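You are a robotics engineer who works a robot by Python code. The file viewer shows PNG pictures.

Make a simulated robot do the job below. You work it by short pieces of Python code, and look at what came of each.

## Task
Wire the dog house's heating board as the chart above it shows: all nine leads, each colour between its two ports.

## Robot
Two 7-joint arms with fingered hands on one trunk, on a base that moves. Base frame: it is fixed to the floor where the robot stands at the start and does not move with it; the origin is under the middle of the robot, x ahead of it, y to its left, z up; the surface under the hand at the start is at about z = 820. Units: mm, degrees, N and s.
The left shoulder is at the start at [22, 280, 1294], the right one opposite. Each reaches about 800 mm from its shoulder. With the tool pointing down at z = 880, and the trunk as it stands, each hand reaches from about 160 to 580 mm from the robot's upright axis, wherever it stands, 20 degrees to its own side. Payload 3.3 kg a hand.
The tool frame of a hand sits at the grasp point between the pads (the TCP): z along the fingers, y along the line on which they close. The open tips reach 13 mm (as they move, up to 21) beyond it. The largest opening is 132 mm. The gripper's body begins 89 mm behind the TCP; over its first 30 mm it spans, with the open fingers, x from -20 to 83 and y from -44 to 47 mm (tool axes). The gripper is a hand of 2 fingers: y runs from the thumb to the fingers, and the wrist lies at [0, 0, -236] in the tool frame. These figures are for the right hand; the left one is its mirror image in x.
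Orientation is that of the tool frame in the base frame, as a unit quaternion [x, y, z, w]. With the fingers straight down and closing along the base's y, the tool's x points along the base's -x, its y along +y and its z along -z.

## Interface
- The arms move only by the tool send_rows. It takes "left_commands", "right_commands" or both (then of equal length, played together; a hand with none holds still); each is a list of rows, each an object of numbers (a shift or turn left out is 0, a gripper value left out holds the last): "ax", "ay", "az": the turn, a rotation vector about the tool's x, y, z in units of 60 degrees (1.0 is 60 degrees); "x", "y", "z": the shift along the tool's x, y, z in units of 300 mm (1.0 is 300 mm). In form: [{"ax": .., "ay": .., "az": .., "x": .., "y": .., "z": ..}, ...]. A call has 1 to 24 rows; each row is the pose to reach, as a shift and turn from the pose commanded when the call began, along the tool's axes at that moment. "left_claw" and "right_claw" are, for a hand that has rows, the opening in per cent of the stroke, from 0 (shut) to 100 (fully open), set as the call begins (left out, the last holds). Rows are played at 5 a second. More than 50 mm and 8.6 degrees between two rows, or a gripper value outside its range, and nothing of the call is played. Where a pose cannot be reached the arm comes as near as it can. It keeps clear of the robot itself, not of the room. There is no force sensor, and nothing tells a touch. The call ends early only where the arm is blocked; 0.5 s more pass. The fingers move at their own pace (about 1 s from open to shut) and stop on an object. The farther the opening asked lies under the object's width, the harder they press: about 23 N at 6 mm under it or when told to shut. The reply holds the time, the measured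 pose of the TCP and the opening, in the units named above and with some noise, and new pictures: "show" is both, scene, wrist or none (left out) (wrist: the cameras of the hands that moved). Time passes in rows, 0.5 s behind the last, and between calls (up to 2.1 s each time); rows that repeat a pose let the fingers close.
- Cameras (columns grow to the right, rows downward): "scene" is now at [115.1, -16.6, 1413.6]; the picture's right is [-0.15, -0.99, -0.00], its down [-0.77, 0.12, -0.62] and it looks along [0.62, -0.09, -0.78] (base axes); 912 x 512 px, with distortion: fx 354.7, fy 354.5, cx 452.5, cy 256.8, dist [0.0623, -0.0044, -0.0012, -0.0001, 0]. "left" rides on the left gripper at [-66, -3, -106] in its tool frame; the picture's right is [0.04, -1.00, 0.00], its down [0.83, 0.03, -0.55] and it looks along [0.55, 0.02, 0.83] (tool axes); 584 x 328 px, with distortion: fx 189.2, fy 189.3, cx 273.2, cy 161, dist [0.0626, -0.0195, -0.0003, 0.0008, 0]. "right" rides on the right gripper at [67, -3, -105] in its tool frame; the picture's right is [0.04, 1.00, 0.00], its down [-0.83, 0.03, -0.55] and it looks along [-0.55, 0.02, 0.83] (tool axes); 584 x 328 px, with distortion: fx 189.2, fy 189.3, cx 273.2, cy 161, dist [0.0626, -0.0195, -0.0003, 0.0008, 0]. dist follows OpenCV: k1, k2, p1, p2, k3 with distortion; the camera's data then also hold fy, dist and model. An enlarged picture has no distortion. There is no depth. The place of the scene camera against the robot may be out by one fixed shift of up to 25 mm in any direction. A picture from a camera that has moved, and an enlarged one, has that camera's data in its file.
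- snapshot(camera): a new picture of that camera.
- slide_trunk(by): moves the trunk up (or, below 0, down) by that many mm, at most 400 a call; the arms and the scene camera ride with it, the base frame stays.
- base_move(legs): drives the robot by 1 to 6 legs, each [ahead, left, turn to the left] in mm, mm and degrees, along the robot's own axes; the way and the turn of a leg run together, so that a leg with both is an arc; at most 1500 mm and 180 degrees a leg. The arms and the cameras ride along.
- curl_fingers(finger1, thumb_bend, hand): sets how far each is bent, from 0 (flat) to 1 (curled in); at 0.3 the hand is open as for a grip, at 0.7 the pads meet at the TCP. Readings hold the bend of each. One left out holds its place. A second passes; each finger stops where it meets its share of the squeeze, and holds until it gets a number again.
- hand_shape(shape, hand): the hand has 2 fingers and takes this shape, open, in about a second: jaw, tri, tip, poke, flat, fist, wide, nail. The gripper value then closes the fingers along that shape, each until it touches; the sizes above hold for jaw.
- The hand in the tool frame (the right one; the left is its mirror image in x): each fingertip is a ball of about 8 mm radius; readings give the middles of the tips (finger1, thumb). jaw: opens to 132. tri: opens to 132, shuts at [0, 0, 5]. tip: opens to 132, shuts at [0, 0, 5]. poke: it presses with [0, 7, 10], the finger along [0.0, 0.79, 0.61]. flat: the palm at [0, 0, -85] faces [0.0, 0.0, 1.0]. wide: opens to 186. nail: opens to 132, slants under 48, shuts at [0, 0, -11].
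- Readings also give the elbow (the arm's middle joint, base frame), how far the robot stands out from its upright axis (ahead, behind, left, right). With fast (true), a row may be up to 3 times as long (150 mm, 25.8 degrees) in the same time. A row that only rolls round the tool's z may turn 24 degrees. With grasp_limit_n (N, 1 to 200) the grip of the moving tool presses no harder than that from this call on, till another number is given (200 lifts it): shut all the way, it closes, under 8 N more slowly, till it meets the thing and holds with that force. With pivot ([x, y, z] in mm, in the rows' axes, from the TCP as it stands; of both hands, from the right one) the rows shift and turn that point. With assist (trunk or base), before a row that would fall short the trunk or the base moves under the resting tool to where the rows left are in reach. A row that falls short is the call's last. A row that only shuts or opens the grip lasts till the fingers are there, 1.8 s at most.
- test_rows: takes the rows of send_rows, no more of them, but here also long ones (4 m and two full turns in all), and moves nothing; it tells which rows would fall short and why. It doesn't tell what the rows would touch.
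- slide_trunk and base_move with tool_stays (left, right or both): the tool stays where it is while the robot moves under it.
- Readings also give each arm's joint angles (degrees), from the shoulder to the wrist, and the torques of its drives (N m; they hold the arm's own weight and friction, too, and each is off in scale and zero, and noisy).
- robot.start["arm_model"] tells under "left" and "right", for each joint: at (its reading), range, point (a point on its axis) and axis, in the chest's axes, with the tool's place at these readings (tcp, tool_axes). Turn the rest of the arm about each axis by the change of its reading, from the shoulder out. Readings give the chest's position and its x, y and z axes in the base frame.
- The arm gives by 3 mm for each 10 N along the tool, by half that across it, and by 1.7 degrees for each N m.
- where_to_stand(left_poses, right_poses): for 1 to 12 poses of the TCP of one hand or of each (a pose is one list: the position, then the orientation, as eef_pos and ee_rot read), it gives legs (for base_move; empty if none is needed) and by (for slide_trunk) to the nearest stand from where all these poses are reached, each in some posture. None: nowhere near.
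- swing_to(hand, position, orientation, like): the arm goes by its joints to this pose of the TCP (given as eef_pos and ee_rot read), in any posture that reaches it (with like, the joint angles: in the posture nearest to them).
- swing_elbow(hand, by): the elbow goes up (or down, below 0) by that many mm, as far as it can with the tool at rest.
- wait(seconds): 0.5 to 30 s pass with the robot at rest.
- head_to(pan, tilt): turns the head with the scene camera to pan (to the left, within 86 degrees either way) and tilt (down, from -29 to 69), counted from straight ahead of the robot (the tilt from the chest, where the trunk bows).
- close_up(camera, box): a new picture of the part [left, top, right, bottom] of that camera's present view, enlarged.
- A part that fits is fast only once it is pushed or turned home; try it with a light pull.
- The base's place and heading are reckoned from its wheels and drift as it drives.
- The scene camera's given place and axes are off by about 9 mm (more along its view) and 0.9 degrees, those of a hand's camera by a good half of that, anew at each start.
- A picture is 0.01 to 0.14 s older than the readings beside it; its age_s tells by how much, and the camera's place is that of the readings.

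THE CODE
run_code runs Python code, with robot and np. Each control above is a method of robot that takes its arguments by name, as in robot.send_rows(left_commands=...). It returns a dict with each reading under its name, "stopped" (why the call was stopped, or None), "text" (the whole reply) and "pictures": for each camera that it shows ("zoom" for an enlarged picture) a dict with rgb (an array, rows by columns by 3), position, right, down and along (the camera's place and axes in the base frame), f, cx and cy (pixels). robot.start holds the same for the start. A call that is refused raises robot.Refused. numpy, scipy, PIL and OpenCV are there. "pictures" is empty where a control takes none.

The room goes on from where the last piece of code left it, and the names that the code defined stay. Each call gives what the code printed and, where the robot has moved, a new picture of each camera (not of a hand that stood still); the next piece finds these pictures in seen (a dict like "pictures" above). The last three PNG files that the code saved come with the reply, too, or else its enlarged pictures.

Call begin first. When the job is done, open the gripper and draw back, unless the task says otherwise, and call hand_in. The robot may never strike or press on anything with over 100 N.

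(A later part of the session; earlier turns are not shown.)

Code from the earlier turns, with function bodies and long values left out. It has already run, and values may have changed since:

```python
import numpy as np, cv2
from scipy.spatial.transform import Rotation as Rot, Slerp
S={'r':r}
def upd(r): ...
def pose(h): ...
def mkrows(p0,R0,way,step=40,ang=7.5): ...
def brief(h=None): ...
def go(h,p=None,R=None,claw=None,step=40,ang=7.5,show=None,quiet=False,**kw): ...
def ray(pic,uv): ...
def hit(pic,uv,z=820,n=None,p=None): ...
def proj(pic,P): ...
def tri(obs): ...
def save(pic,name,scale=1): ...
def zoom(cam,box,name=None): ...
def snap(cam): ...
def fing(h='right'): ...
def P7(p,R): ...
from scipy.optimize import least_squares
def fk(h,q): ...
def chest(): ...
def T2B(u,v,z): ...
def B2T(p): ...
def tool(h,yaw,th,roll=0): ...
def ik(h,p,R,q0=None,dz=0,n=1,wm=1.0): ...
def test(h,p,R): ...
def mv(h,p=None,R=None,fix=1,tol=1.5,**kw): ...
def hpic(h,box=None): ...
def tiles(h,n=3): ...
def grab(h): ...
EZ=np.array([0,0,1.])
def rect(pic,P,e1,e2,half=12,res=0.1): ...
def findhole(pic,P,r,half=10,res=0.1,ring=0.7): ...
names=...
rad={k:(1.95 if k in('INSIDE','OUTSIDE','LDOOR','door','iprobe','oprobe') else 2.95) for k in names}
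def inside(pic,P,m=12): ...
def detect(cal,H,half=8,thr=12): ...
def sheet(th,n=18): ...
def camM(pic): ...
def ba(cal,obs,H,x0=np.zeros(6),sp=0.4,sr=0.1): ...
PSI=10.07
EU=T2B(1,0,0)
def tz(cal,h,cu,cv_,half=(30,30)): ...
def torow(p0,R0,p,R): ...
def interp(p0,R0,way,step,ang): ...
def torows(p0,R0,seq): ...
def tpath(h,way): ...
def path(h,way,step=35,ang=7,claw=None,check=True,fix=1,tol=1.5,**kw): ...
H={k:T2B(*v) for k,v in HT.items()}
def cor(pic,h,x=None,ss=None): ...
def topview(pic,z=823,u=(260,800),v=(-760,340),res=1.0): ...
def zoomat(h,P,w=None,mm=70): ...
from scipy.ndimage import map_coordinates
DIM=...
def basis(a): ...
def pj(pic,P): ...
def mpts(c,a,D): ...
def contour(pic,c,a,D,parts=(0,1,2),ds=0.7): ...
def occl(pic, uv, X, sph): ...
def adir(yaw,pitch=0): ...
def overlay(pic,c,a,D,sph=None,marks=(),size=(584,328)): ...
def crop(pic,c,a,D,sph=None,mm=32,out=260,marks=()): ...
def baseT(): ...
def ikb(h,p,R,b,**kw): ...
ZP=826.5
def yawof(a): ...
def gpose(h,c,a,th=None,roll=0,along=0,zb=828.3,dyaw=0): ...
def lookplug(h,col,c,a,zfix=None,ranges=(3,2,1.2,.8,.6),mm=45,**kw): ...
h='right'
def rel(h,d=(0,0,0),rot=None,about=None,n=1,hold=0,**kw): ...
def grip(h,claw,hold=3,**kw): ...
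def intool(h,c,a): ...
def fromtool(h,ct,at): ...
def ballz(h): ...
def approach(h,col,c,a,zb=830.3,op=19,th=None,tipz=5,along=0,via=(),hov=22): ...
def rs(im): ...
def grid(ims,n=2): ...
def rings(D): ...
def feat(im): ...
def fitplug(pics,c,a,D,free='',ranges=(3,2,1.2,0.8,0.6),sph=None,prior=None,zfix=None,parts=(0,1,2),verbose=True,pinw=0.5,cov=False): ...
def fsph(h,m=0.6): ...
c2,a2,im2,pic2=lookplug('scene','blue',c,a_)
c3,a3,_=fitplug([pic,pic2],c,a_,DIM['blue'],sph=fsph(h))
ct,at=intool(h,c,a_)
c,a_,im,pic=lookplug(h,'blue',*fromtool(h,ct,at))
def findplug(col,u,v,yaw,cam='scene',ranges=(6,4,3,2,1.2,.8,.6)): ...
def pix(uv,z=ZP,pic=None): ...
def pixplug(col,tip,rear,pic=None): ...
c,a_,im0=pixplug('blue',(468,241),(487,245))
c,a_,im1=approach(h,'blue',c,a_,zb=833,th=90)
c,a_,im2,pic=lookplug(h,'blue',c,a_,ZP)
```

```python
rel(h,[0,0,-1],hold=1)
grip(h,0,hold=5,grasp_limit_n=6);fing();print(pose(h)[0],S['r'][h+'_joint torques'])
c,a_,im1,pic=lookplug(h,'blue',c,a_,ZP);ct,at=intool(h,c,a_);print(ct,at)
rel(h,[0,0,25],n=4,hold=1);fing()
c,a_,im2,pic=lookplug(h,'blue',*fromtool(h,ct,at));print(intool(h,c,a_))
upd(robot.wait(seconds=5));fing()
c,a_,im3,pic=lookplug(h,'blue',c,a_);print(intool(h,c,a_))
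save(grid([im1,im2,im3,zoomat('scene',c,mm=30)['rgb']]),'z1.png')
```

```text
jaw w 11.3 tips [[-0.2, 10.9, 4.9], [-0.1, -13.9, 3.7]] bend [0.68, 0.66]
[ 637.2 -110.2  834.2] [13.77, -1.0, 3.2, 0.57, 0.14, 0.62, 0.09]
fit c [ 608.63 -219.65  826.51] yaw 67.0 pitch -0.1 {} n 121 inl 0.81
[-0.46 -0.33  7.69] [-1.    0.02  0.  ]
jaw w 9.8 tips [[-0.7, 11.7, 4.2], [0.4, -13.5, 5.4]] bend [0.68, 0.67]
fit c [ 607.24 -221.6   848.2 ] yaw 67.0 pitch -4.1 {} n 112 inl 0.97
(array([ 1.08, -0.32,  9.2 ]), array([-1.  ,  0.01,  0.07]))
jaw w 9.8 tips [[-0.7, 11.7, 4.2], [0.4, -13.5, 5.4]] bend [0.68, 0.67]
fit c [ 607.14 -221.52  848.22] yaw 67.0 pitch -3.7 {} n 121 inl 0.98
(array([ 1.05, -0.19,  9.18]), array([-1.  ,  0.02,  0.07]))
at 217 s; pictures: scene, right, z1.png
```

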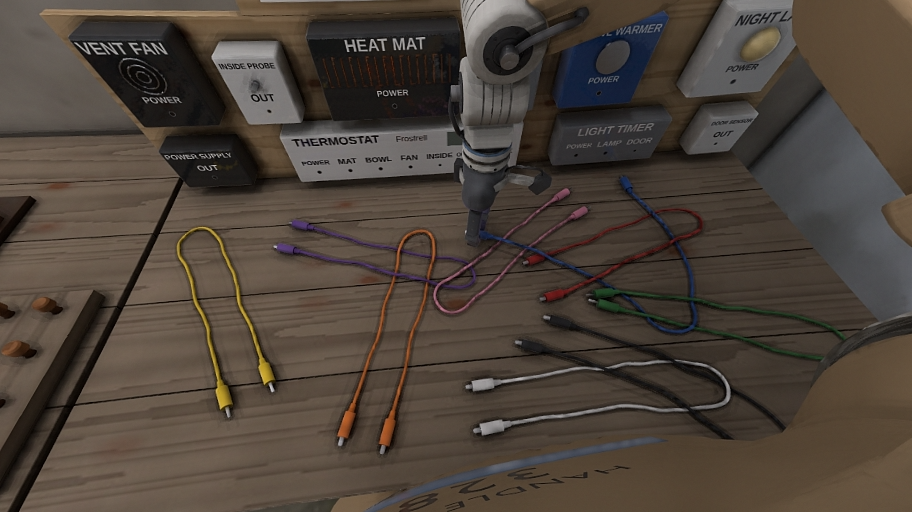

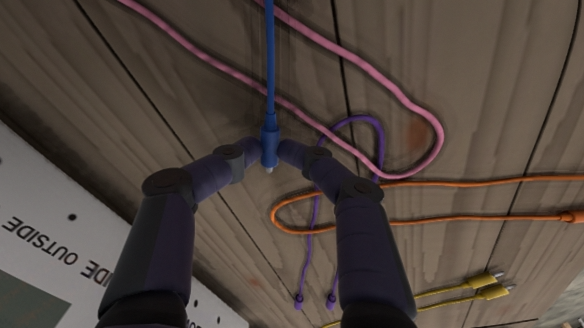

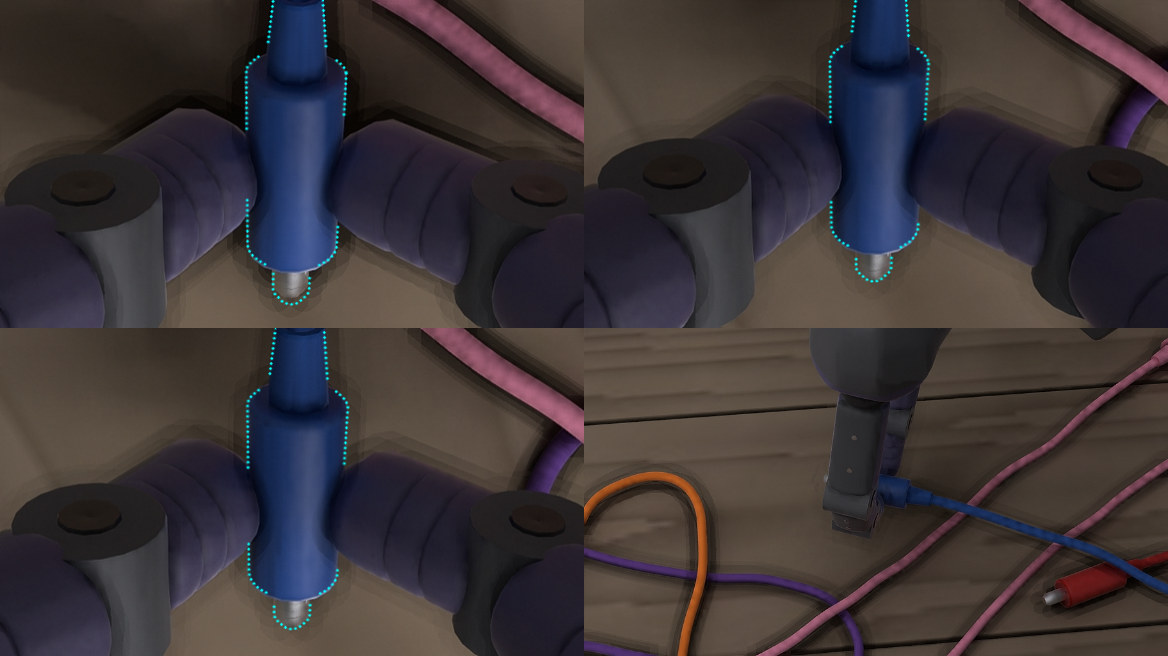

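```python
rel(h,[0,0,-22],n=4,hold=1);grip(h,19);rel(h,[0,0,50],n=3)
upd(robot.hand_shape(shape='nail',hand=h));grip(h,35,hold=5);grip(h,19,hold=4);fing()
c,a_,im0=findplug('blue',609,-220,67,cam='right')
c,a_,im1=approach(h,'blue',c,a_,zb=833,th=90,tipz=-11);fing()
for i in range(4):
    r=rel(h,[0,0,-1.5],hold=2);print(i,B2T(pose(h)[0]),ballz(h),r[h+'_joint torques'])
c,a_,im2,pic=lookplug(h,'blue',c,a_,ZP);print(intool(h,c,a_))
save(grid([im1,im2]),'z2.png');save(zoomat('scene',c,mm=30),'z3.png')
```

```text
nail w 25.1 tips [[0.0, 19.9, -11.2], [-0.3, -20.7, -11.7]] bend [0.68, 0.52]
fit c [ 606.56 -219.57  826.5 ] yaw 70.0 pitch -0.1 {} n 187 inl 0.92
fit c [ 606.06 -220.32  826.52] yaw 70.0 pitch -0.1 {} n 171 inl 0.91
fit c [ 605.03 -219.02  826.47] yaw 70.2 pitch -0.3 {} n 171 inl 0.88
in tool (array([-1.38,  1.09, -3.66]), array([-1.  ,  0.01,  0.01])) err [-0.45 -0.44  0.8 ]
nail w 25.1 tips [[0.0, 19.9, -11.2], [-0.3, -20.7, -11.7]] bend [0.68, 0.52]
0 [ 605.3  -221.45  819.9 ] [np.float64(831.2), np.float64(831.5)] [16.75, -1.02, 3.78, -0.72, -0.01, -0.09, 0.11]
1 [ 605.67 -221.11  818.3 ] [np.float64(829.6), np.float64(829.9)] [17.18, -0.74, 3.81, -0.86, -0.06, 0.01, 0.06]
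2 [ 605.41 -221.98  817.7 ] [np.float64(828.4), np.float64(829.3)] [16.66, -1.19, 3.86, -0.68, -0.13, -0.13, 0.09]
3 [ 605.58 -221.6   816.5 ] [np.float64(827.3), np.float64(828.0)] [16.61, -0.72, 3.56, -1.33, -0.02, -0.17, 0.08]
fit c [ 606.69 -219.72  826.5 ] yaw 70.1 pitch -0.2 {} n 164 inl 0.93
(array([ -2.17,  -0.3 , -10.  ]), array([-1.  ,  0.01,  0.01]))
at 233 s; pictures: scene, right, z2.png, z3.png
```

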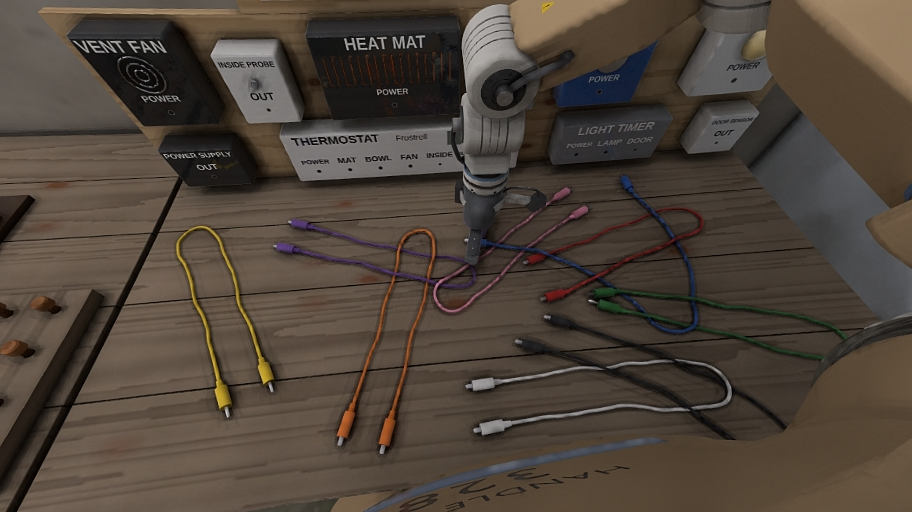

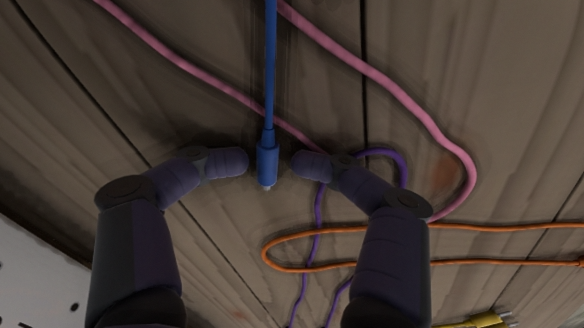

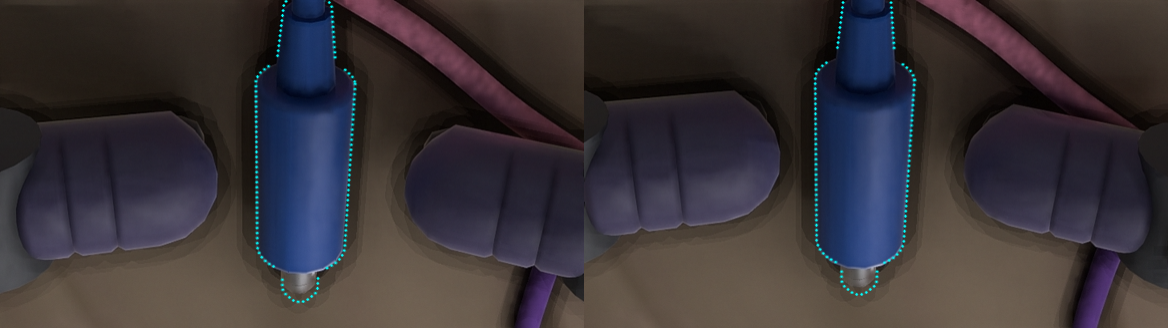

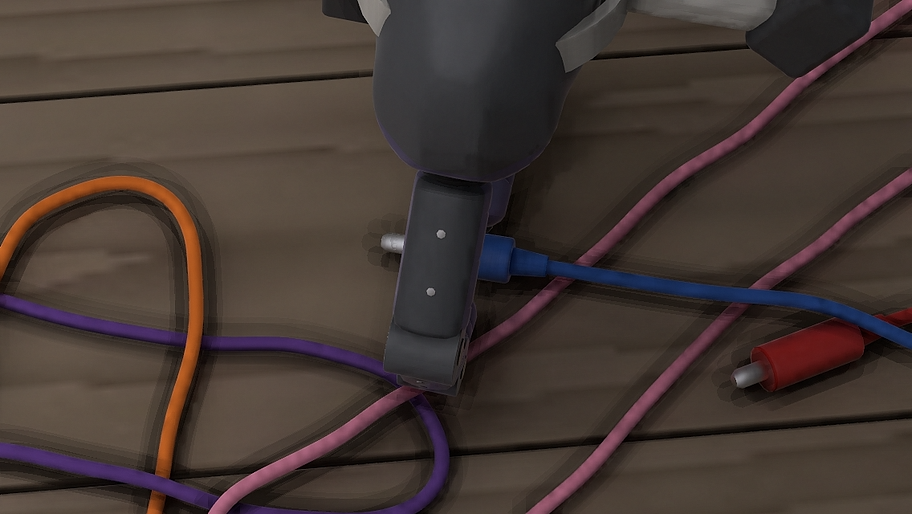

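```python
for i in range(2):
    r=rel(h,[0,0,-1.2],hold=2);print(i,B2T(pose(h)[0]),ballz(h),r[h+'_joint torques'],r[h+'_fingertips'])
grip(h,0,hold=5,grasp_limit_n=6);fing();print(pose(h)[0],S['r'][h+'_joint torques'])
c,a_,im1,pic=lookplug(h,'blue',c,a_,ZP);ct,at=intool(h,c,a_);print(ct,at)
rel(h,[0,0,25],n=4,hold=1);fing()
c,a_,im2,pic=lookplug(h,'blue',*fromtool(h,ct,at));print(intool(h,c,a_))
grip(h,0,hold=5,grasp_limit_n=15);fing()
upd(robot.wait(seconds=5));fing()
c,a_,im3,pic=lookplug(h,'blue',c,a_);print(intool(h,c,a_))
save(grid([im1,im2,im3,zoomat('scene',c,mm=30)['rgb']]),'z1.png')
```

```text
0 [ 605.4  -221.47  816.  ] [np.float64(826.7), np.float64(827.5)] [15.12, -1.12, 3.22, -0.72, 0.25, -0.21, 0.11] [[0.2, 20.3, -10.6], [-0.3, -20.7, -11.7]]
1 [ 605.11 -221.41  816.  ] [np.float64(827.6), np.float64(827.5)] [13.54, -0.67, 2.33, -0.44, -0.23, -0.08, 0.09] [[0.0, 20.1, -11.4], [-0.3, -20.7, -11.7]]
nail w 10.7 tips [[0.0, 10.8, -11.2], [-0.2, -13.6, -12.1]] bend [0.73, 0.56]
[ 632.9 -111.6  815.4] [14.16, -0.29, 2.68, -0.95, -0.24, -0.25, 0.07]
fit c [ 606.58 -219.79  826.5 ] yaw 69.7 pitch -0.2 {} n 117 inl 0.88
[ -1.77  -2.39 -11.12] [-1.   -0.    0.01]
nail w 9.4 tips [[-0.7, 10.5, -11.5], [-0.2, -13.6, -12.1]] bend [0.73, 0.56]
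fit c [ 604.57 -221.04  849.06] yaw 69.6 pitch -3.3 {} n 119 inl 0.97
(array([ -0.64,   0.47, -11.46]), array([-1.  , -0.  ,  0.06]))
nail w 8.5 tips [[0.7, 10.3, -11.8], [0.2, -13.1, -12.5]] bend [0.74, 0.57]
nail w 8.5 tips [[0.7, 10.3, -11.8], [0.2, -13.1, -12.5]] bend [0.74, 0.57]
fit c [ 604.41 -221.09  849.49] yaw 69.6 pitch -3.1 {} n 122 inl 0.97
(array([ -0.37,   0.38, -11.89]), array([-1.  , -0.  ,  0.06]))
at 244 s; pictures: scene, right, z1.png
```

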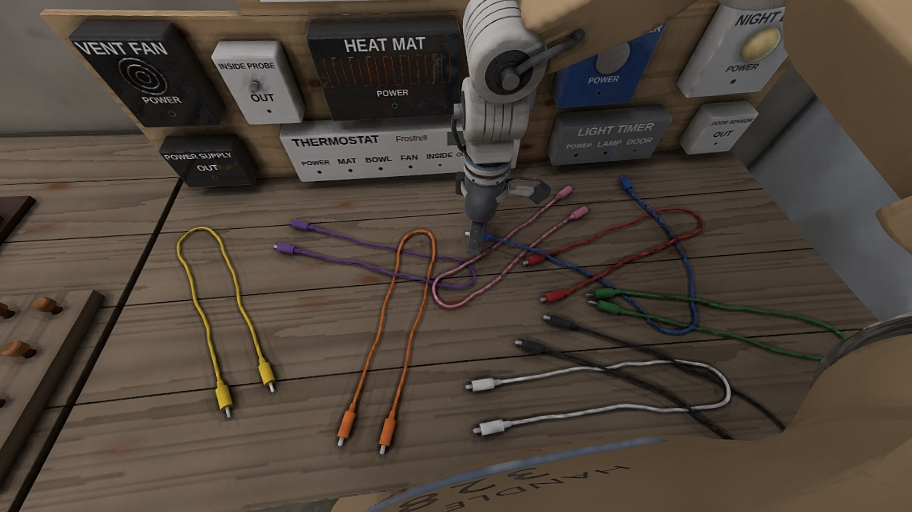

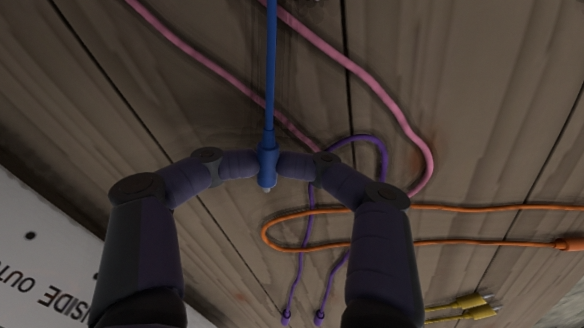

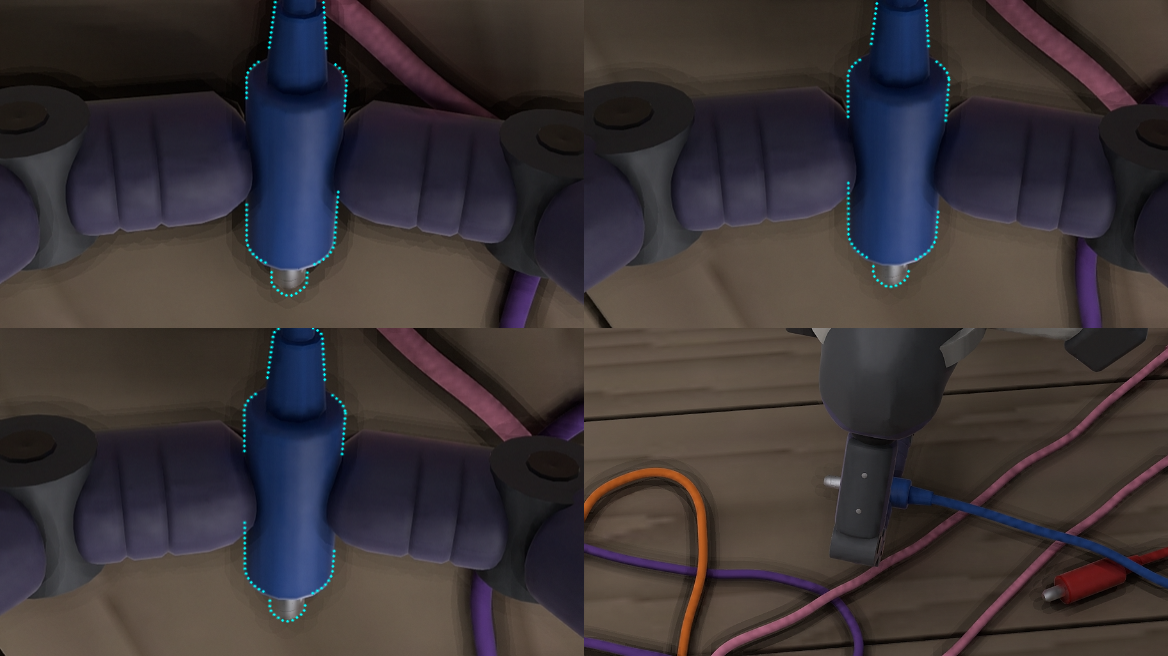

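```python
rel(h,[0,0,-22],n=4,hold=1);grip(h,18);rel(h,[0,0,20],n=2)
c,a_,im0=findplug('blue',605,-220,70,cam='right')
c,a_,im1=approach(h,'blue',c,a_,zb=831,th=74,tipz=-11.5,op=18,along=-1);fing()
for i in range(4):
    r=rel(h,[0,0,-1.3],hold=2);print(i,B2T(pose(h)[0]),ballz(h),r[h+'_joint torques'])
grip(h,0,hold=5,grasp_limit_n=6);fing();print(pose(h)[0],S['r'][h+'_joint torques'])
c,a_,im1,pic=lookplug(h,'blue',c,a_,ZP);ct,at=intool(h,c,a_);print(ct,at)
rel(h,[0,0,25],n=4,hold=1);fing()
c,a_,im2,pic=lookplug(h,'blue',*fromtool(h,ct,at));print(intool(h,c,a_))
grip(h,0,hold=5,grasp_limit_n=15);fing()
upd(robot.wait(seconds=5));fing()
c,a_,im3,pic=lookplug(h,'blue',c,a_);print(intool(h,c,a_))
save(grid([im1,im2,im3,zoomat('scene',c,mm=30)['rgb']]),'z1.png')
```

```text
fit c [ 605.9  -218.29  826.5 ] yaw 72.3 pitch -0.2 {} n 184 inl 0.93
fit c [ 605.5  -219.25  826.51] yaw 72.2 pitch -0.2 {} n 155 inl 0.93
fit c [ 605.04 -219.41  826.47] yaw 72.4 pitch -0.4 {} n 145 inl 0.78
in tool (array([-1.  ,  1.35, -6.23]), array([-0.96, -0.  ,  0.28])) err [ 0.7  -1.85  0.25]
nail w 24.6 tips [[0.1, 20.3, -9.4], [0.6, -21.3, -11.8]] bend [0.68, 0.53]
0 [ 608.66 -218.59  819.7 ] [np.float64(830.1), np.float64(830.8)] [15.26, -1.02, 3.91, -0.21, 0.29, -0.19, 0.08]
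1 [ 609.65 -217.55  818.1 ] [np.float64(828.6), np.float64(829.5)] [14.12, -1.06, 3.53, 0.05, 0.43, 0.06, 0.07]
2 [ 609.54 -217.63  818.5 ] [np.float64(829.0), np.float64(828.5)] [12.62, -1.27, 2.95, -0.08, 0.18, 0.15, 0.07]
3 [ 609.73 -217.67  818.3 ] [np.float64(828.8), np.float64(830.2)] [10.54, -1.35, 1.87, -0.23, -0.52, -0.01, 0.05]
nail w 11.2 tips [[-0.2, 10.6, -12.3], [-0.6, -13.9, -13.7]] bend [0.73, 0.56]
[ 637.  -107.5  816.5] [11.51, -0.93, 2.48, -0.13, -0.29, 0.04, 0.06]
fit c [ 607.3  -220.12  826.51] yaw 74.3 pitch 0.0 {} n 103 inl 0.79
[  0.25   0.17 -10.48] [-0.96  0.03  0.27]
nail w 8.1 tips [[-0.1, 11.8, -11.1], [-0.4, -14.3, -10.8]] bend [0.73, 0.57]
fit c [ 608.12 -220.67  848.47] yaw 74.0 pitch 0.4 {} n 106 inl 0.92
(array([  1.82,  -0.32, -10.25]), array([-0.96,  0.03,  0.26]))
nail w 7.8 tips [[-0.5, 10.6, -10.6], [0.1, -13.6, -12.6]] bend [0.73, 0.57]
nail w 7.5 tips [[-0.5, 10.6, -10.6], [0.3, -14.0, -10.5]] bend [0.73, 0.57]
fit c [ 608.04 -220.88  848.  ] yaw 74.3 pitch 0.8 {} n 110 inl 0.92
(array([  1.79,  -0.37, -10.06]), array([-0.97,  0.04,  0.26]))
at 266 s; pictures: scene, right, z1.png
```

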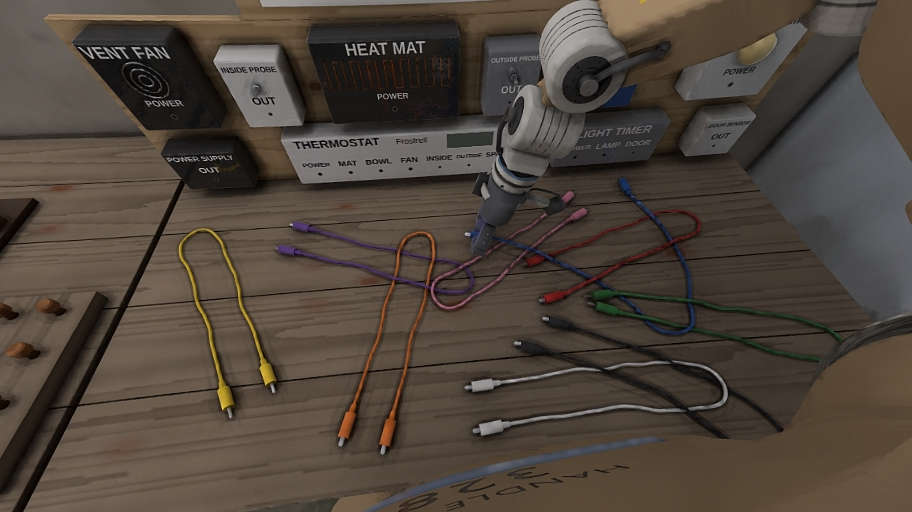

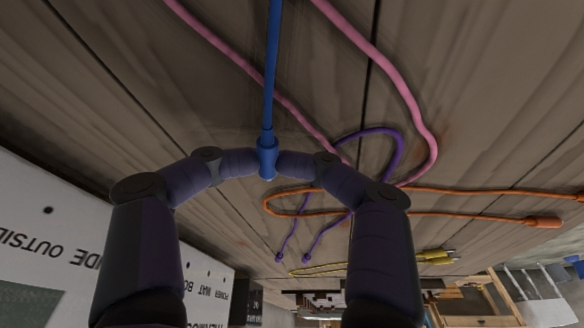

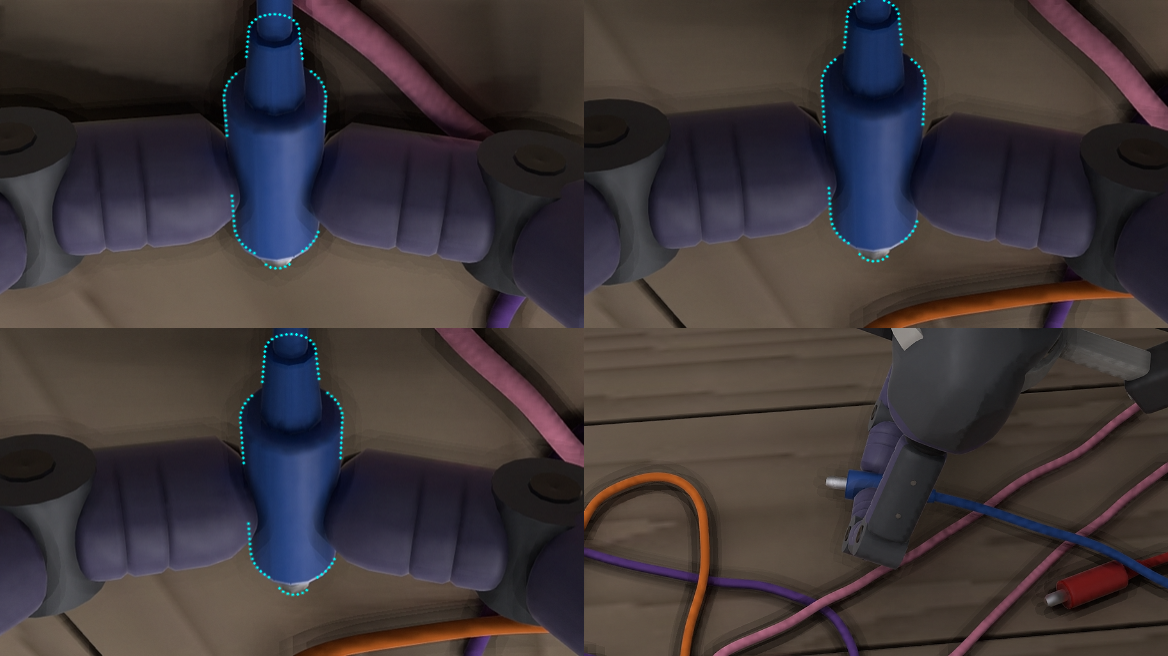

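```python
TH=74;TIPZ=-11.5
BD=dict(t=np.zeros(3),yaw=0.0);USED=set()
def hole(k,bd=None):
    bd=bd or BD;c0=T2B(762.4,-230,925);return c0+Rot.from_euler('z',bd['yaw'],degrees=True).apply(H[k]-c0)+bd['t']
def eu():return adir(BD['yaw'])
def seeholes(cam,half=6,maxd=330,thr=10,keys=None,nmax=8):
    f=cor(hpic(cam),cam);out=[];sph=(fsph(cam,4) if cam!='scene' else [])
    ks=[k for k in (keys or names) if k not in USED];ks.sort(key=lambda k:np.linalg.norm(hole(k)-f['position']))
    for k in ks:
        P=hole(k);d=P-f['position']
        if len(out)>=nmax or not inside(f,P,14) or (cam!='scene' and (np.linalg.norm(d)>maxd or d@EU/np.linalg.norm(d)<0.4)) or occl(f,None,P,sph):continue
        uv=proj(f,P);W,Hh=f['rgb'].shape[1::-1];w=max(W/7,(half+8)*3.6*f['f']/np.linalg.norm(d));hh=w*Hh/W
        x=np.clip(uv[0]-w/2,0,W-w);y=np.clip(uv[1]-hh/2,0,Hh-hh);z=cor(hpic(cam,[x,y,x+w,y+hh]),cam)
        u2,s,im,ij=findhole(z,P,rad[k],half)
        if u2 is not None and s>thr:out.append((k,z,u2))
    return out
def locate(cam,half=6,st=5,sy=0.5,**kw):
    ob=seeholes(cam,half,**kw)
    if not ob:print('no holes');return ob
    x0=np.r_[BD['t'],BD['yaw']]
    def f(x):
        bd=dict(t=x[:3],yaw=x[3]);r=[]
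        for k,z,uv in ob:
            P=hole(k,bd);r+=list((pj(z,P)[0]-uv)/z['f']/0.0015)
        r=np.array(r);r=np.sign(r)*1.5*np.sqrt(np.log1p((r/1.5)**2))
        return np.r_[r,(x[:3]-x0[:3])/st,(x[3]-x0[3])/sy]
    s=least_squares(lambda x:np.r_[np.concatenate([(pj(z,hole(k,dict(t=x[:3],yaw=x[3])))[0]-uv)/z['f']/0.003 for k,z,uv in ob]),(x[:3]-x0[:3])/st,(x[3]-x0[3])/sy],x0,loss='soft_l1')
    s=least_squares(f,s.x);BD['t']=s.x[:3];BD['yaw']=s.x[3]
    print('board',B2T(BD['t']),'yaw %.2f'%BD['yaw'],{k:round(float(np.linalg.norm(pj(z,hole(k))[0]-uv)/z['f']*np.linalg.norm(hole(k)-z['position'])),2) for k,z,uv in ob})
    return ob
G={}
def held(h,quiet=False,ranges=(2,1.2,.8,.6)):
    g=G[h];c,a=fromtool(h,g['ct'],g['at']);p=zoomat(h,c+4*a,mm=48);sph=fsph(h)
    c,a,_=fitplug([p],c,a,DIM[g['col']],sph=sph,ranges=ranges,verbose=not quiet)
    g['ct'],g['at']=intool(h,c,a)
    if not quiet:print('  in tool',g['ct'],g['at'],'w',S['r'][h+'_width'])
    return c,a,p
def tipof(col,c,a):return c+a*(14+DIM[col]['Lp'])
def portpose(h,k,gap,roll=0,dz=0):
    g=G[h];R0=tool(h,PSI+BD['yaw'],TH,roll);a0=R0.apply(g['at']);ax=np.cross(a0,eu());R=Rot.from_rotvec(ax/np.linalg.norm(ax)*np.arccos(np.clip(a0@eu(),-1,1)))*R0
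    return hole(k)-eu()*gap+[0,0,dz]-R.apply(tipof(g['col'],g['ct'],g['at'])),R
G[h]=dict(col='blue');G[h]['ct'],G[h]['at']=intool(h,c,a_)
p,R=portpose(h,'FAN',45,dz=10)
path(h,[(T2B(625,-190,875),tool(h,PSI+55,TH)),(T2B(660,-130,875),tool(h,PSI+25,TH)),(p,R)],step=15,ang=5)
rel(h,hold=1)
c,a_,pic=held(h);locate(h);save(overlay(pic,c,a_,DIM['blue'],fsph(h)),'z1.png');brief(h)
```

```text
fit c [ 693.36 -113.51  872.95] yaw 0.7 pitch 4.3 {} n 96 inl 0.99
  in tool [ 0.82 -1.02 -7.94] [-0.98  0.05  0.18] w 6.9
board [-0.7  -1.63  1.04] yaw -0.32 {'FAN': 0.13, 'INSIDE': 0.11, 'TPOWER': 0.04}
right pos [705.2, 10.9, 865.5] rot [-0.068, 0.989, 0.011, 0.13] w 6.9 J [96.6, 6.5, -112.1, 64.1, -69.7, -1.0, 80.6] elb [578.5, -192.1, 1215.2]
t 271.0 stopped None chest [167.6, -95.4, 1198.8] xyh [160.0, -100.0, 29.3]
at 273 s; pictures: scene, right, z1.png
```

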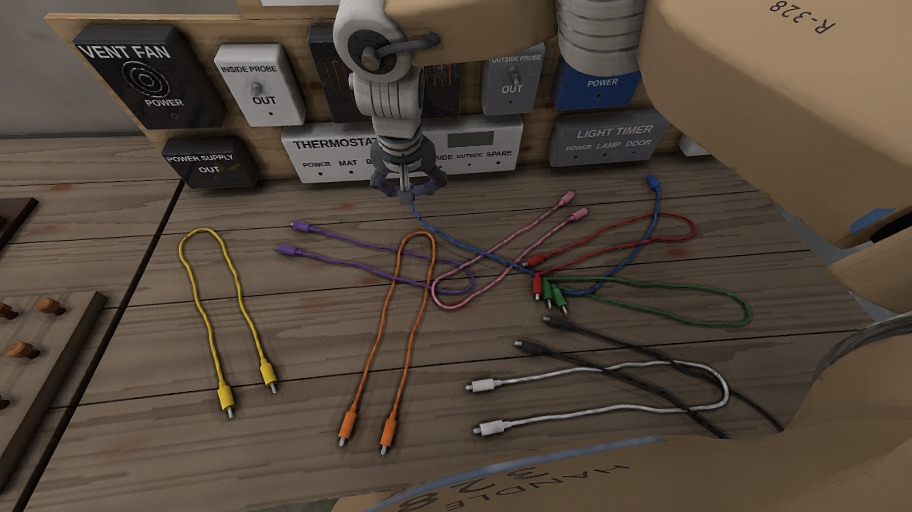

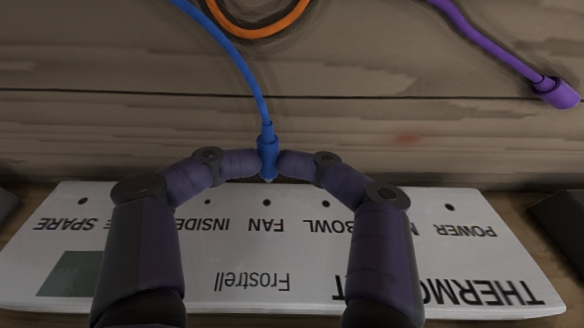

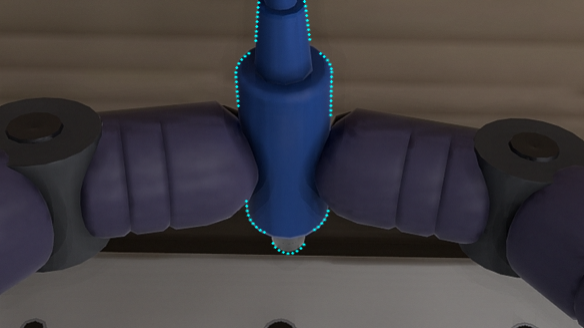

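```python
def seehole(h,k,pic=None,half=3):
    P=hole(k);z=pic if pic is not None and inside(pic,P,45) else zoomat(h,P,mm=35)
    uv,s,im,ij=findhole(z,P,rad[k],half)
    if uv is None or s<8:return None,z
    return hit(z,uv,n=eu(),p=P),z
def measure(h,k,quiet=True,usehole=True):
    g=G[h];c,a,pic=held(h,quiet=True);t=tipof(g['col'],c,a);P=hole(k);seen_=False
    if usehole:
        P2,z=seehole(h,k,pic)
        if P2 is not None:seen_=True;BD['t']=BD['t']+(P2-P);P=P2
    e=B2T(P-t)
    print('  gap %.1f dv %.2f dz %.2f | yaw %.1f pitch %.1f | hole %s | ct %s th %.1f w %.1f'%(e[0],e[1],e[2],yawof(a)-BD['yaw'],np.degrees(np.arcsin(a[2])),seen_,g['ct'],np.degrees(np.arccos(g['at'][2])),S['r'][h+'_width']))
    return c,a,t,P,pic
def servo(h,k,gap,n=4,tol=0.35,pitch=0,usehole=True):
    for i in range(n+1):
        c,a,t,P,pic=measure(h,k,usehole=usehole);ad=adir(BD['yaw'],pitch);d=P-gap*eu()-t;ax=np.cross(a,ad);dt=B2T(d)
        if i==n or (abs(dt[0])<1.2 and np.hypot(dt[1],dt[2])<tol and np.degrees(np.linalg.norm(ax))<1.2):break
        rot=Rot.from_rotvec(ax) if np.degrees(np.linalg.norm(ax))>0.8 else None
        rel(h,d,rot,about=t,n=int(max(1,np.linalg.norm(d)/8,np.degrees(np.linalg.norm(ax))/2)),hold=1)
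    return overlay(pic,c,a,DIM[G[h]['col']],fsph(h),marks=[P,t])
im1=servo(h,'FAN',12,pitch=1.5,tol=.6);locate(h,st=1.5,sy=.3)
im2=servo(h,'FAN',5,pitch=1.5)
save(grid([im1,im2]),'z1.png');brief(h);print(S['r'][h+'_joint torques'])
```

```text
gap 45.6 dv -1.16 dz -10.35 | yaw -0.3 pitch 13.0 | hole True | ct [ 0.57 -1.63 -6.  ] th 88.1 w 6.9
  gap 14.4 dv 0.66 dz -1.66 | yaw 0.3 pitch 4.9 | hole True | ct [ 0.49 -1.18 -5.45] th 90.1 w 7.1
  gap 14.9 dv 0.28 dz -2.47 | yaw 0.5 pitch 4.3 | hole True | ct [ 0.94  0.5  -4.11] th 90.0 w 7.1
  gap 15.0 dv 0.32 dz -2.54 | yaw 0.3 pitch 4.4 | hole True | ct [ 0.81  0.37 -4.3 ] th 90.0 w 7.1
  gap 14.9 dv 0.34 dz -2.53 | yaw 0.3 pitch 4.4 | hole True | ct [ 0.8   0.28 -4.26] th 90.1 w 7.1
board [-0.21 -0.74 -0.28] yaw -0.23 {'FAN': 0.03, 'MAT': 0.47, 'TPOWER': 0.25, 'SPARE': 0.09}
  gap 15.2 dv 0.35 dz -2.68 | yaw 0.1 pitch 4.4 | hole True | ct [ 0.75  0.27 -4.14] th 90.0 w 7.1
  gap 15.2 dv 0.40 dz -2.67 | yaw 0.1 pitch 4.3 | hole True | ct [ 0.76  0.36 -4.18] th 90.0 w 7.1
  gap 15.2 dv 0.39 dz -2.65 | yaw 0.1 pitch 4.4 | hole True | ct [ 0.74  0.37 -4.12] th 90.0 w 7.1
  gap 15.2 dv 0.35 dz -2.77 | yaw 0.2 pitch 4.4 | hole True | ct [ 0.79  0.37 -4.24] th 90.1 w 7.1
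  gap 15.2 dv 0.39 dz -2.71 | yaw 0.1 pitch 4.3 | hole True | ct [ 0.76  0.35 -4.18] th 90.0 w 7.1
right pos [734.3, 13.1, 861.5] rot [-0.073, 0.997, 0.001, 0.038] w 7.1 J [93.1, -10.8, -145.8, 23.9, -58.7, 46.3, 70.6] elb [532.2, -131.0, 1184.2]
t 281.9 stopped None chest [167.6, -95.1, 1199.1] xyh [160.0, -100.0, 29.3]
[20.63, -0.52, 0.71, -5.09, 0.01, -0.05, 0.09]
at 282 s; pictures: scene, right, z1.png
```

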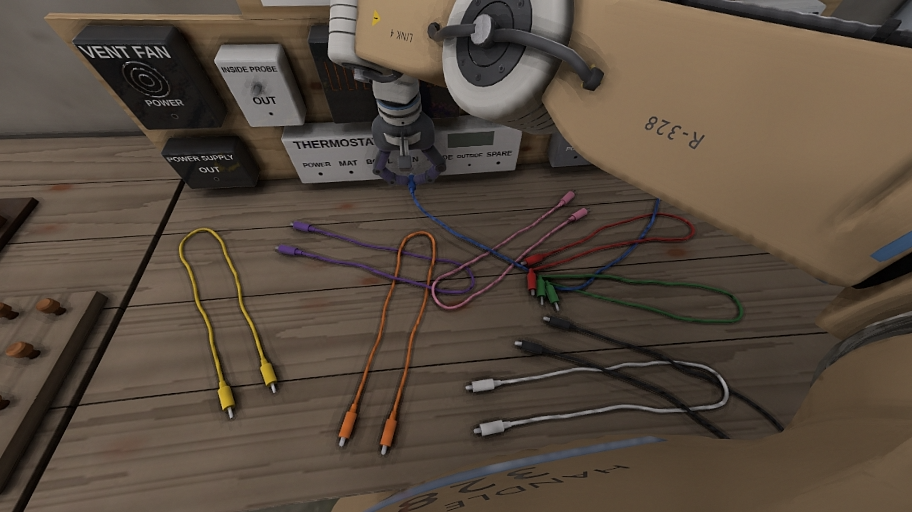

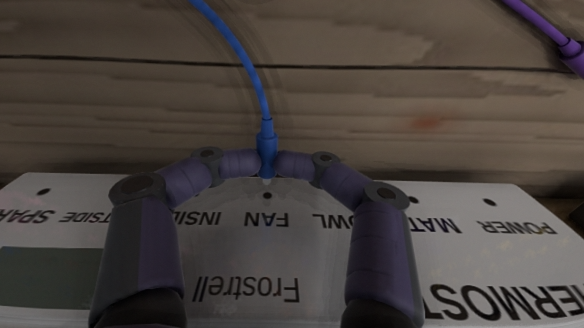

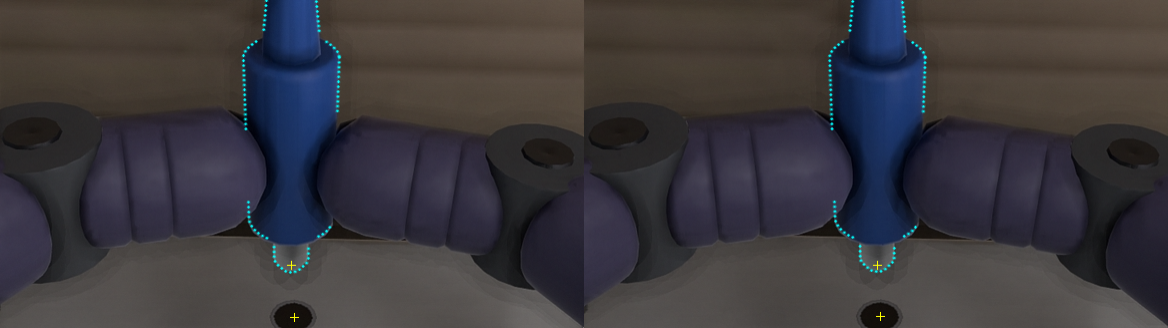

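```python
def placepose(h,u,v,yaw,dz=0):
    g=G[h];R0=tool(h,PSI+yaw,80);a0=R0.apply(g['at']);ad=adir(yaw);ax=np.cross(a0,ad);R=Rot.from_rotvec(ax/np.linalg.norm(ax)*np.arccos(np.clip(a0@ad,-1,1)))*R0
    return T2B(u,v,ZP+dz)-R.apply(g['ct']),R
rel(h,-45*EU,n=4);brief(h)
path(h,[(T2B(660,-50,868),tool(h,PSI+30,80))],step=15,ang=5)
p,R=placepose(h,680,-116,0,dz=3)
path(h,[(p+[0,0,20],R),(p,R)],step=15,ang=5);brief(h)
grip(h,18);rel(h,[0,0,25],n=2,hold=1)
c,a_,im0=findplug('blue',680,-116,0,cam='right');save(im0,'z1.png')
zoom('scene',[480,160,780,340],'z2.png');
```

```text
right pos [689.4, 7.3, 860.2] rot [-0.072, 0.997, 0.001, 0.039] w 7.6 J [96.1, 2.3, -114.9, 51.1, -71.9, 14.4, 72.2] elb [563.6, -172.7, 1211.5]
t 283.7 stopped None chest [167.6, -94.2, 1197.0] xyh [160.0, -100.0, 29.3]
right pos [689.8, 2.9, 824.2] rot [-0.076, 0.997, 0.002, 0.001] w 6.0 J [89.8, -3.7, -120.5, 33.4, -70.3, 23.9, 62.6] elb [549.9, -152.0, 1178.0]
t 289.2 stopped None chest [167.6, -94.1, 1197.0] xyh [160.0, -100.0, 29.3]
fit c [ 684.01 -111.27  826.5 ] yaw 24.1 pitch -0.0 {} n 46 inl 0.54
at 292 s; pictures: scene, right, z1.png, z2.png
```

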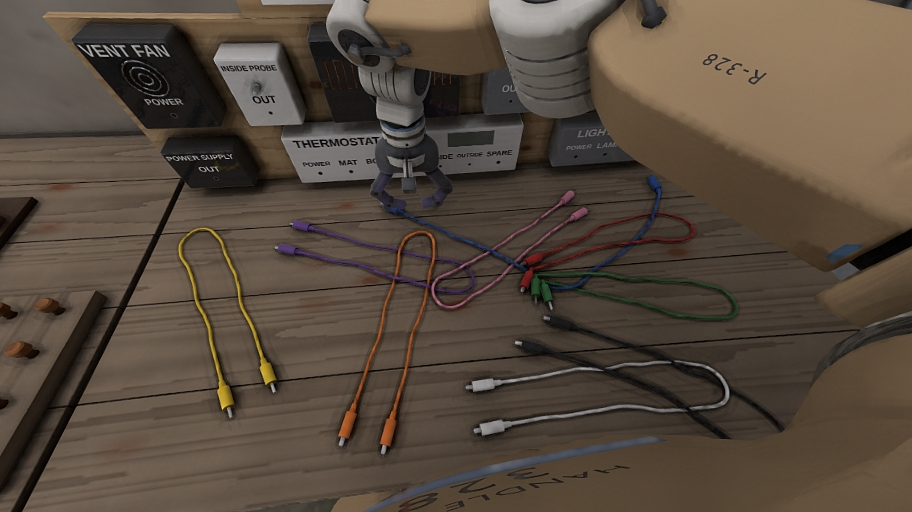

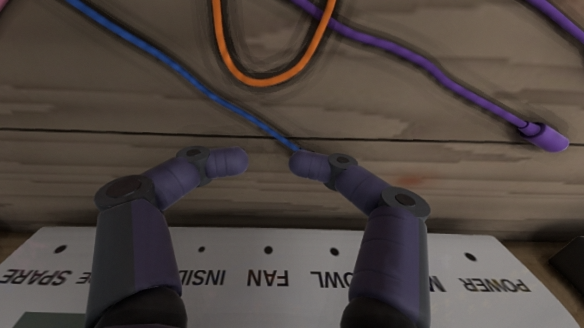

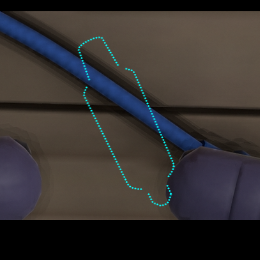

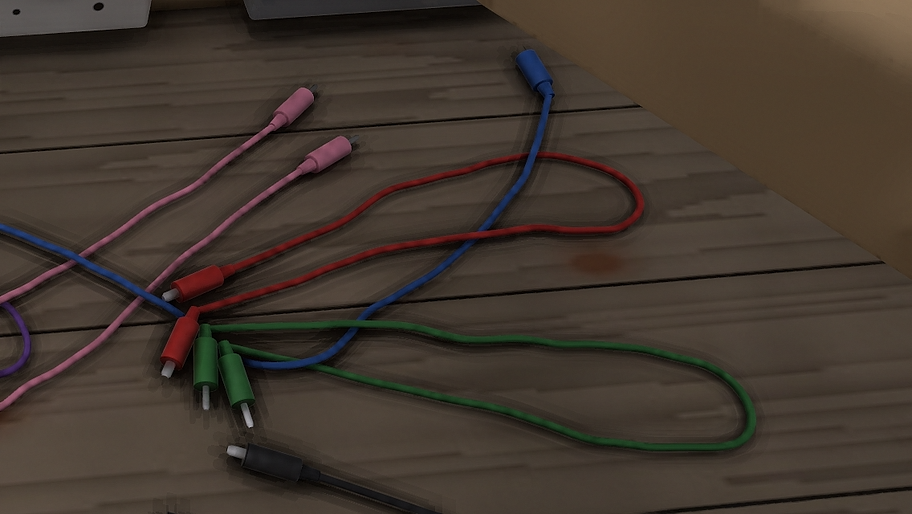

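```python
path(h,[(T2B(600,-200,930),tool(h,PSI+20,74))])
upd(robot.base_move(legs=[[0,0,12]]));print(baseT());brief()
path(h,[(T2B(640,-170,910),tool(h,PSI+45,74))]);rel(h,hold=1)
locate(h,half=9)
f=cor(hpic(h),h);save(f,'z1.png',2)
```

```text
(np.float64(140.97948242640635), np.float64(-124.0616199103598), 31.53)
left pos [141.2, 408.7, 1019.0] rot [0.925, 0.358, 0.123, -0.043] w 131.8 J [150.5, 69.1, -127.7, 135.4, -82.5, 13.1, 63.0] elb [-123.0, 381.1, 1296.8]
right pos [614.8, 5.2, 930.6] rot [-0.357, 0.924, 0.049, 0.127] w 23.1 J [112.2, 31.4, -112.1, 118.2, -70.6, -5.2, 84.3] elb [637.6, -225.0, 1283.2]
t 295.7 stopped None chest [166.6, -93.6, 1200.4] xyh [160.5, -97.5, 41.6]
board [-1.09 -3.79 -0.55] yaw -0.40 {'OUTSIDE': 0.15, 'SPARE': 0.07, 'FAN': 0.1, 'BOWL': 0.08, 'MAT': 0.03}
at 299 s; pictures: scene, right, left, z1.png
```

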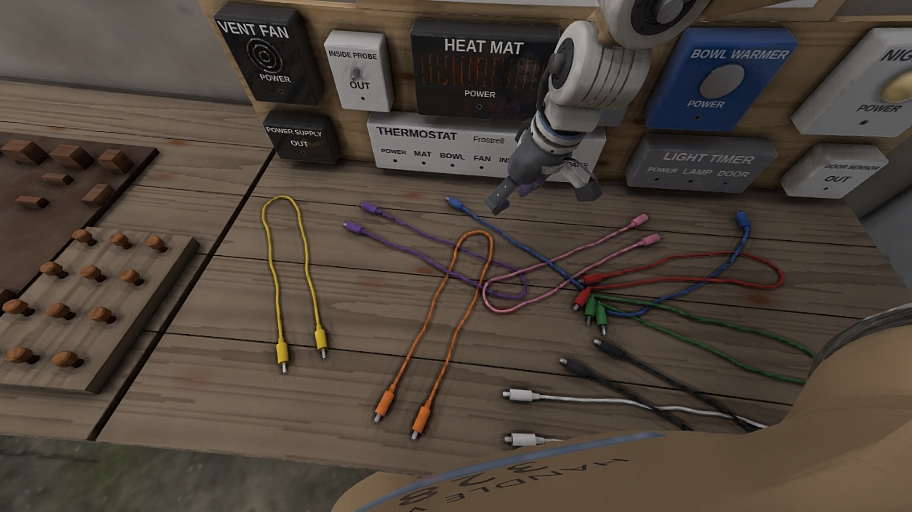

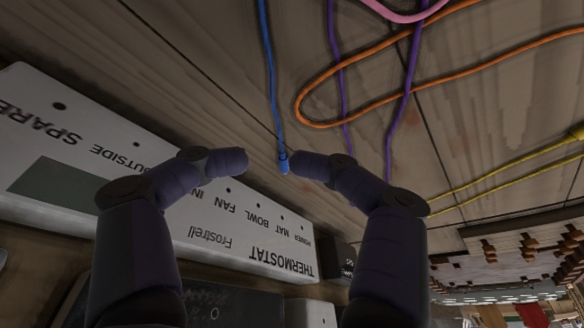

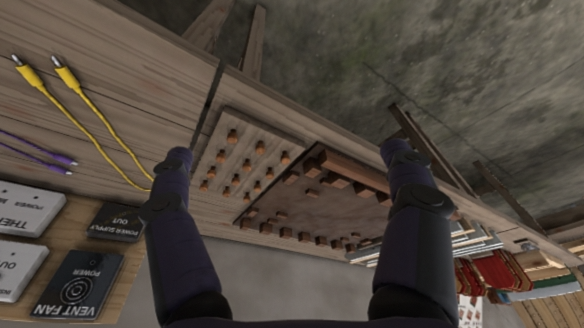

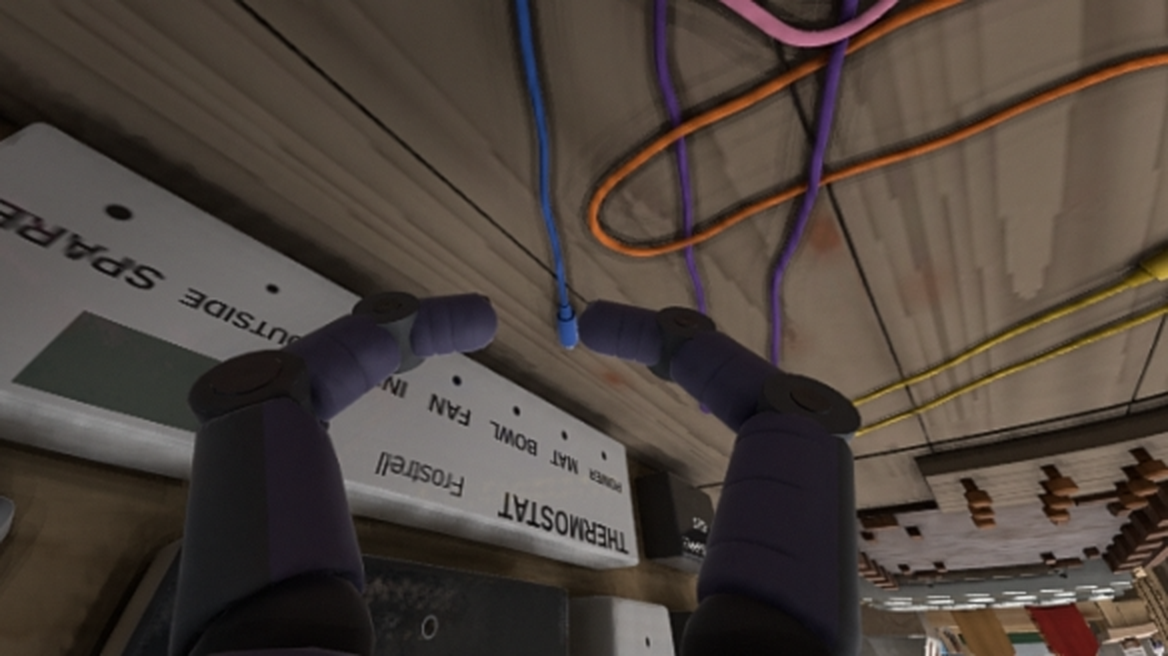

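```python
p,R=pose(h);M=R.as_matrix()
for uv in [(386,304),(686,320),(245,378),(805,395),(190,395),(860,412)]:
    print(M.T@(hit(f,np.array(uv)/2,n=M[:,0],p=p+10*M[:,0])-p))
fing()
c,a_,im0=pixplug('blue',(449,200),(463,207));save(im0,'z1.png')
```

```text
[ 10.   -39.29 -19.26]
[ 10.    40.24 -20.47]
[ 10.   -55.54 -48.74]
[ 10.    56.38 -47.09]
[ 10.   -61.91 -53.62]
[ 10.    64.6  -51.12]
nail w 23.1 tips [[-0.1, 19.6, -10.7], [-0.3, -21.8, -10.7]] bend [0.68, 0.52]
fit c [704.85 -76.13 826.5 ] yaw 54.7 pitch -0.0 {} n 188 inl 0.95
at 299 s; pictures: z1.png
```

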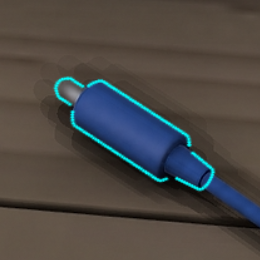

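```python
def zcontact(th):return 820+7.4*np.sin(np.radians(th))+6.1*np.cos(np.radians(th))
def pick(h,col,c,a,th=76,along=-2,force=8,op=18,via=(),dyaw=0,side=0,lift=22,zp=None,press=2.0,roll=0,high=55):
    zp=zp or ZP
    def gp(c,a):
        R=tool(h,PSI+yawof(a)+dyaw,th,roll);b=np.array(c)+along*a+side*np.cross(EZ,a);b[2]=zcontact(th)+zp-ZP
        return b-TIPZ*R.apply([0,0,1]),R
    p,R=gp(c,a);way=list(via)+[(p+[0,0,high],R),(p+[0,0,24],R)]
    ok,t=tpath(h,way+[(p,R)])
    if not ok:print(t);raise RuntimeError('reach')
    path(h,way,claw=op if abs(S['r'][h+'_width']-op*1.32)>3 else None,fix=0,check=False);rel(h,hold=1)
    c,a,im0,pic=lookplug(h,col,c,a,zp,ranges=(4,3,2,1.2,.8,.6),mm=50)
    p,R=gp(c,a)
    p0,R0=pose(h);rel(h,p+[0,0,7]-p0,R*R0.inv(),n=3,hold=1)
    c,a,im0,pic=lookplug(h,col,c,a,zp,mm=50,verbose=False);p,R=gp(c,a)
    p0,R0=pose(h);rel(h,p-[0,0,press]-p0,R*R0.inv(),n=3,hold=1)
    print('down: err',B2T(pose(h)[0]-p),'tq',S['r'][h+'_joint torques'][0])
    grip(h,0,hold=4,grasp_limit_n=force)
    c,a,im1,pic=lookplug(h,col,c,a,zp,mm=50,verbose=False);ct,at=intool(h,c,a);print('closed',ct,at,'w',S['r'][h+'_width'])
    G[h]=dict(col=col,ct=ct,at=at)
    rel(h,[0,0,lift],n=4,hold=1)
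    c,a,pic=held(h);return [im0,im1,overlay(pic,c,a,DIM[col],fsph(h))]
ims=pick(h,'blue',c,a_,dyaw=-4)
p,R=portpose(h,'FAN',25)
path(h,[(T2B(700,-90,860),tool(h,PSI+30,76)),(p,R)],step=10,ang=5,fix=0)
ims.append(servo(h,'FAN',10,n=1,pitch=1));save(grid(ims),'z1.png');brief(h)
```

```text
fit c [704.21 -76.02 826.51] yaw 54.9 pitch 0.1 {} n 162 inl 0.98
down: err [-1.71 -0.07  1.1 ] tq 16.98
closed [ 0.33 -0.11 -8.35] [-0.97  0.07  0.24] w 9.4
fit c [705.82 -73.93 846.49] yaw 54.4 pitch 1.5 {} n 106 inl 0.97
  in tool [-2.36 -1.87 -7.43] [-0.97  0.06  0.22] w 8.7
  gap 25.3 dv -1.85 dz 2.23 | yaw 0.3 pitch 1.0 | hole True | ct [-0.74  0.16 -7.69] th 78.5 w 8.7
  gap 11.1 dv 0.91 dz 0.66 | yaw 1.4 pitch 0.9 | hole True | ct [-1.34  0.48 -7.12] th 78.4 w 8.7
right pos [737.6, 9.8, 857.5] rot [-0.056, 0.992, 0.007, 0.109] w 8.7 J [96.0, 25.6, -111.5, 74.0, -70.9, -3.2, 84.2] elb [636.1, -189.4, 1216.4]
t 308.8 stopped None chest [167.7, -93.1, 1203.3] xyh [160.5, -97.5, 41.5]
at 309 s; pictures: scene, right, z1.png
```

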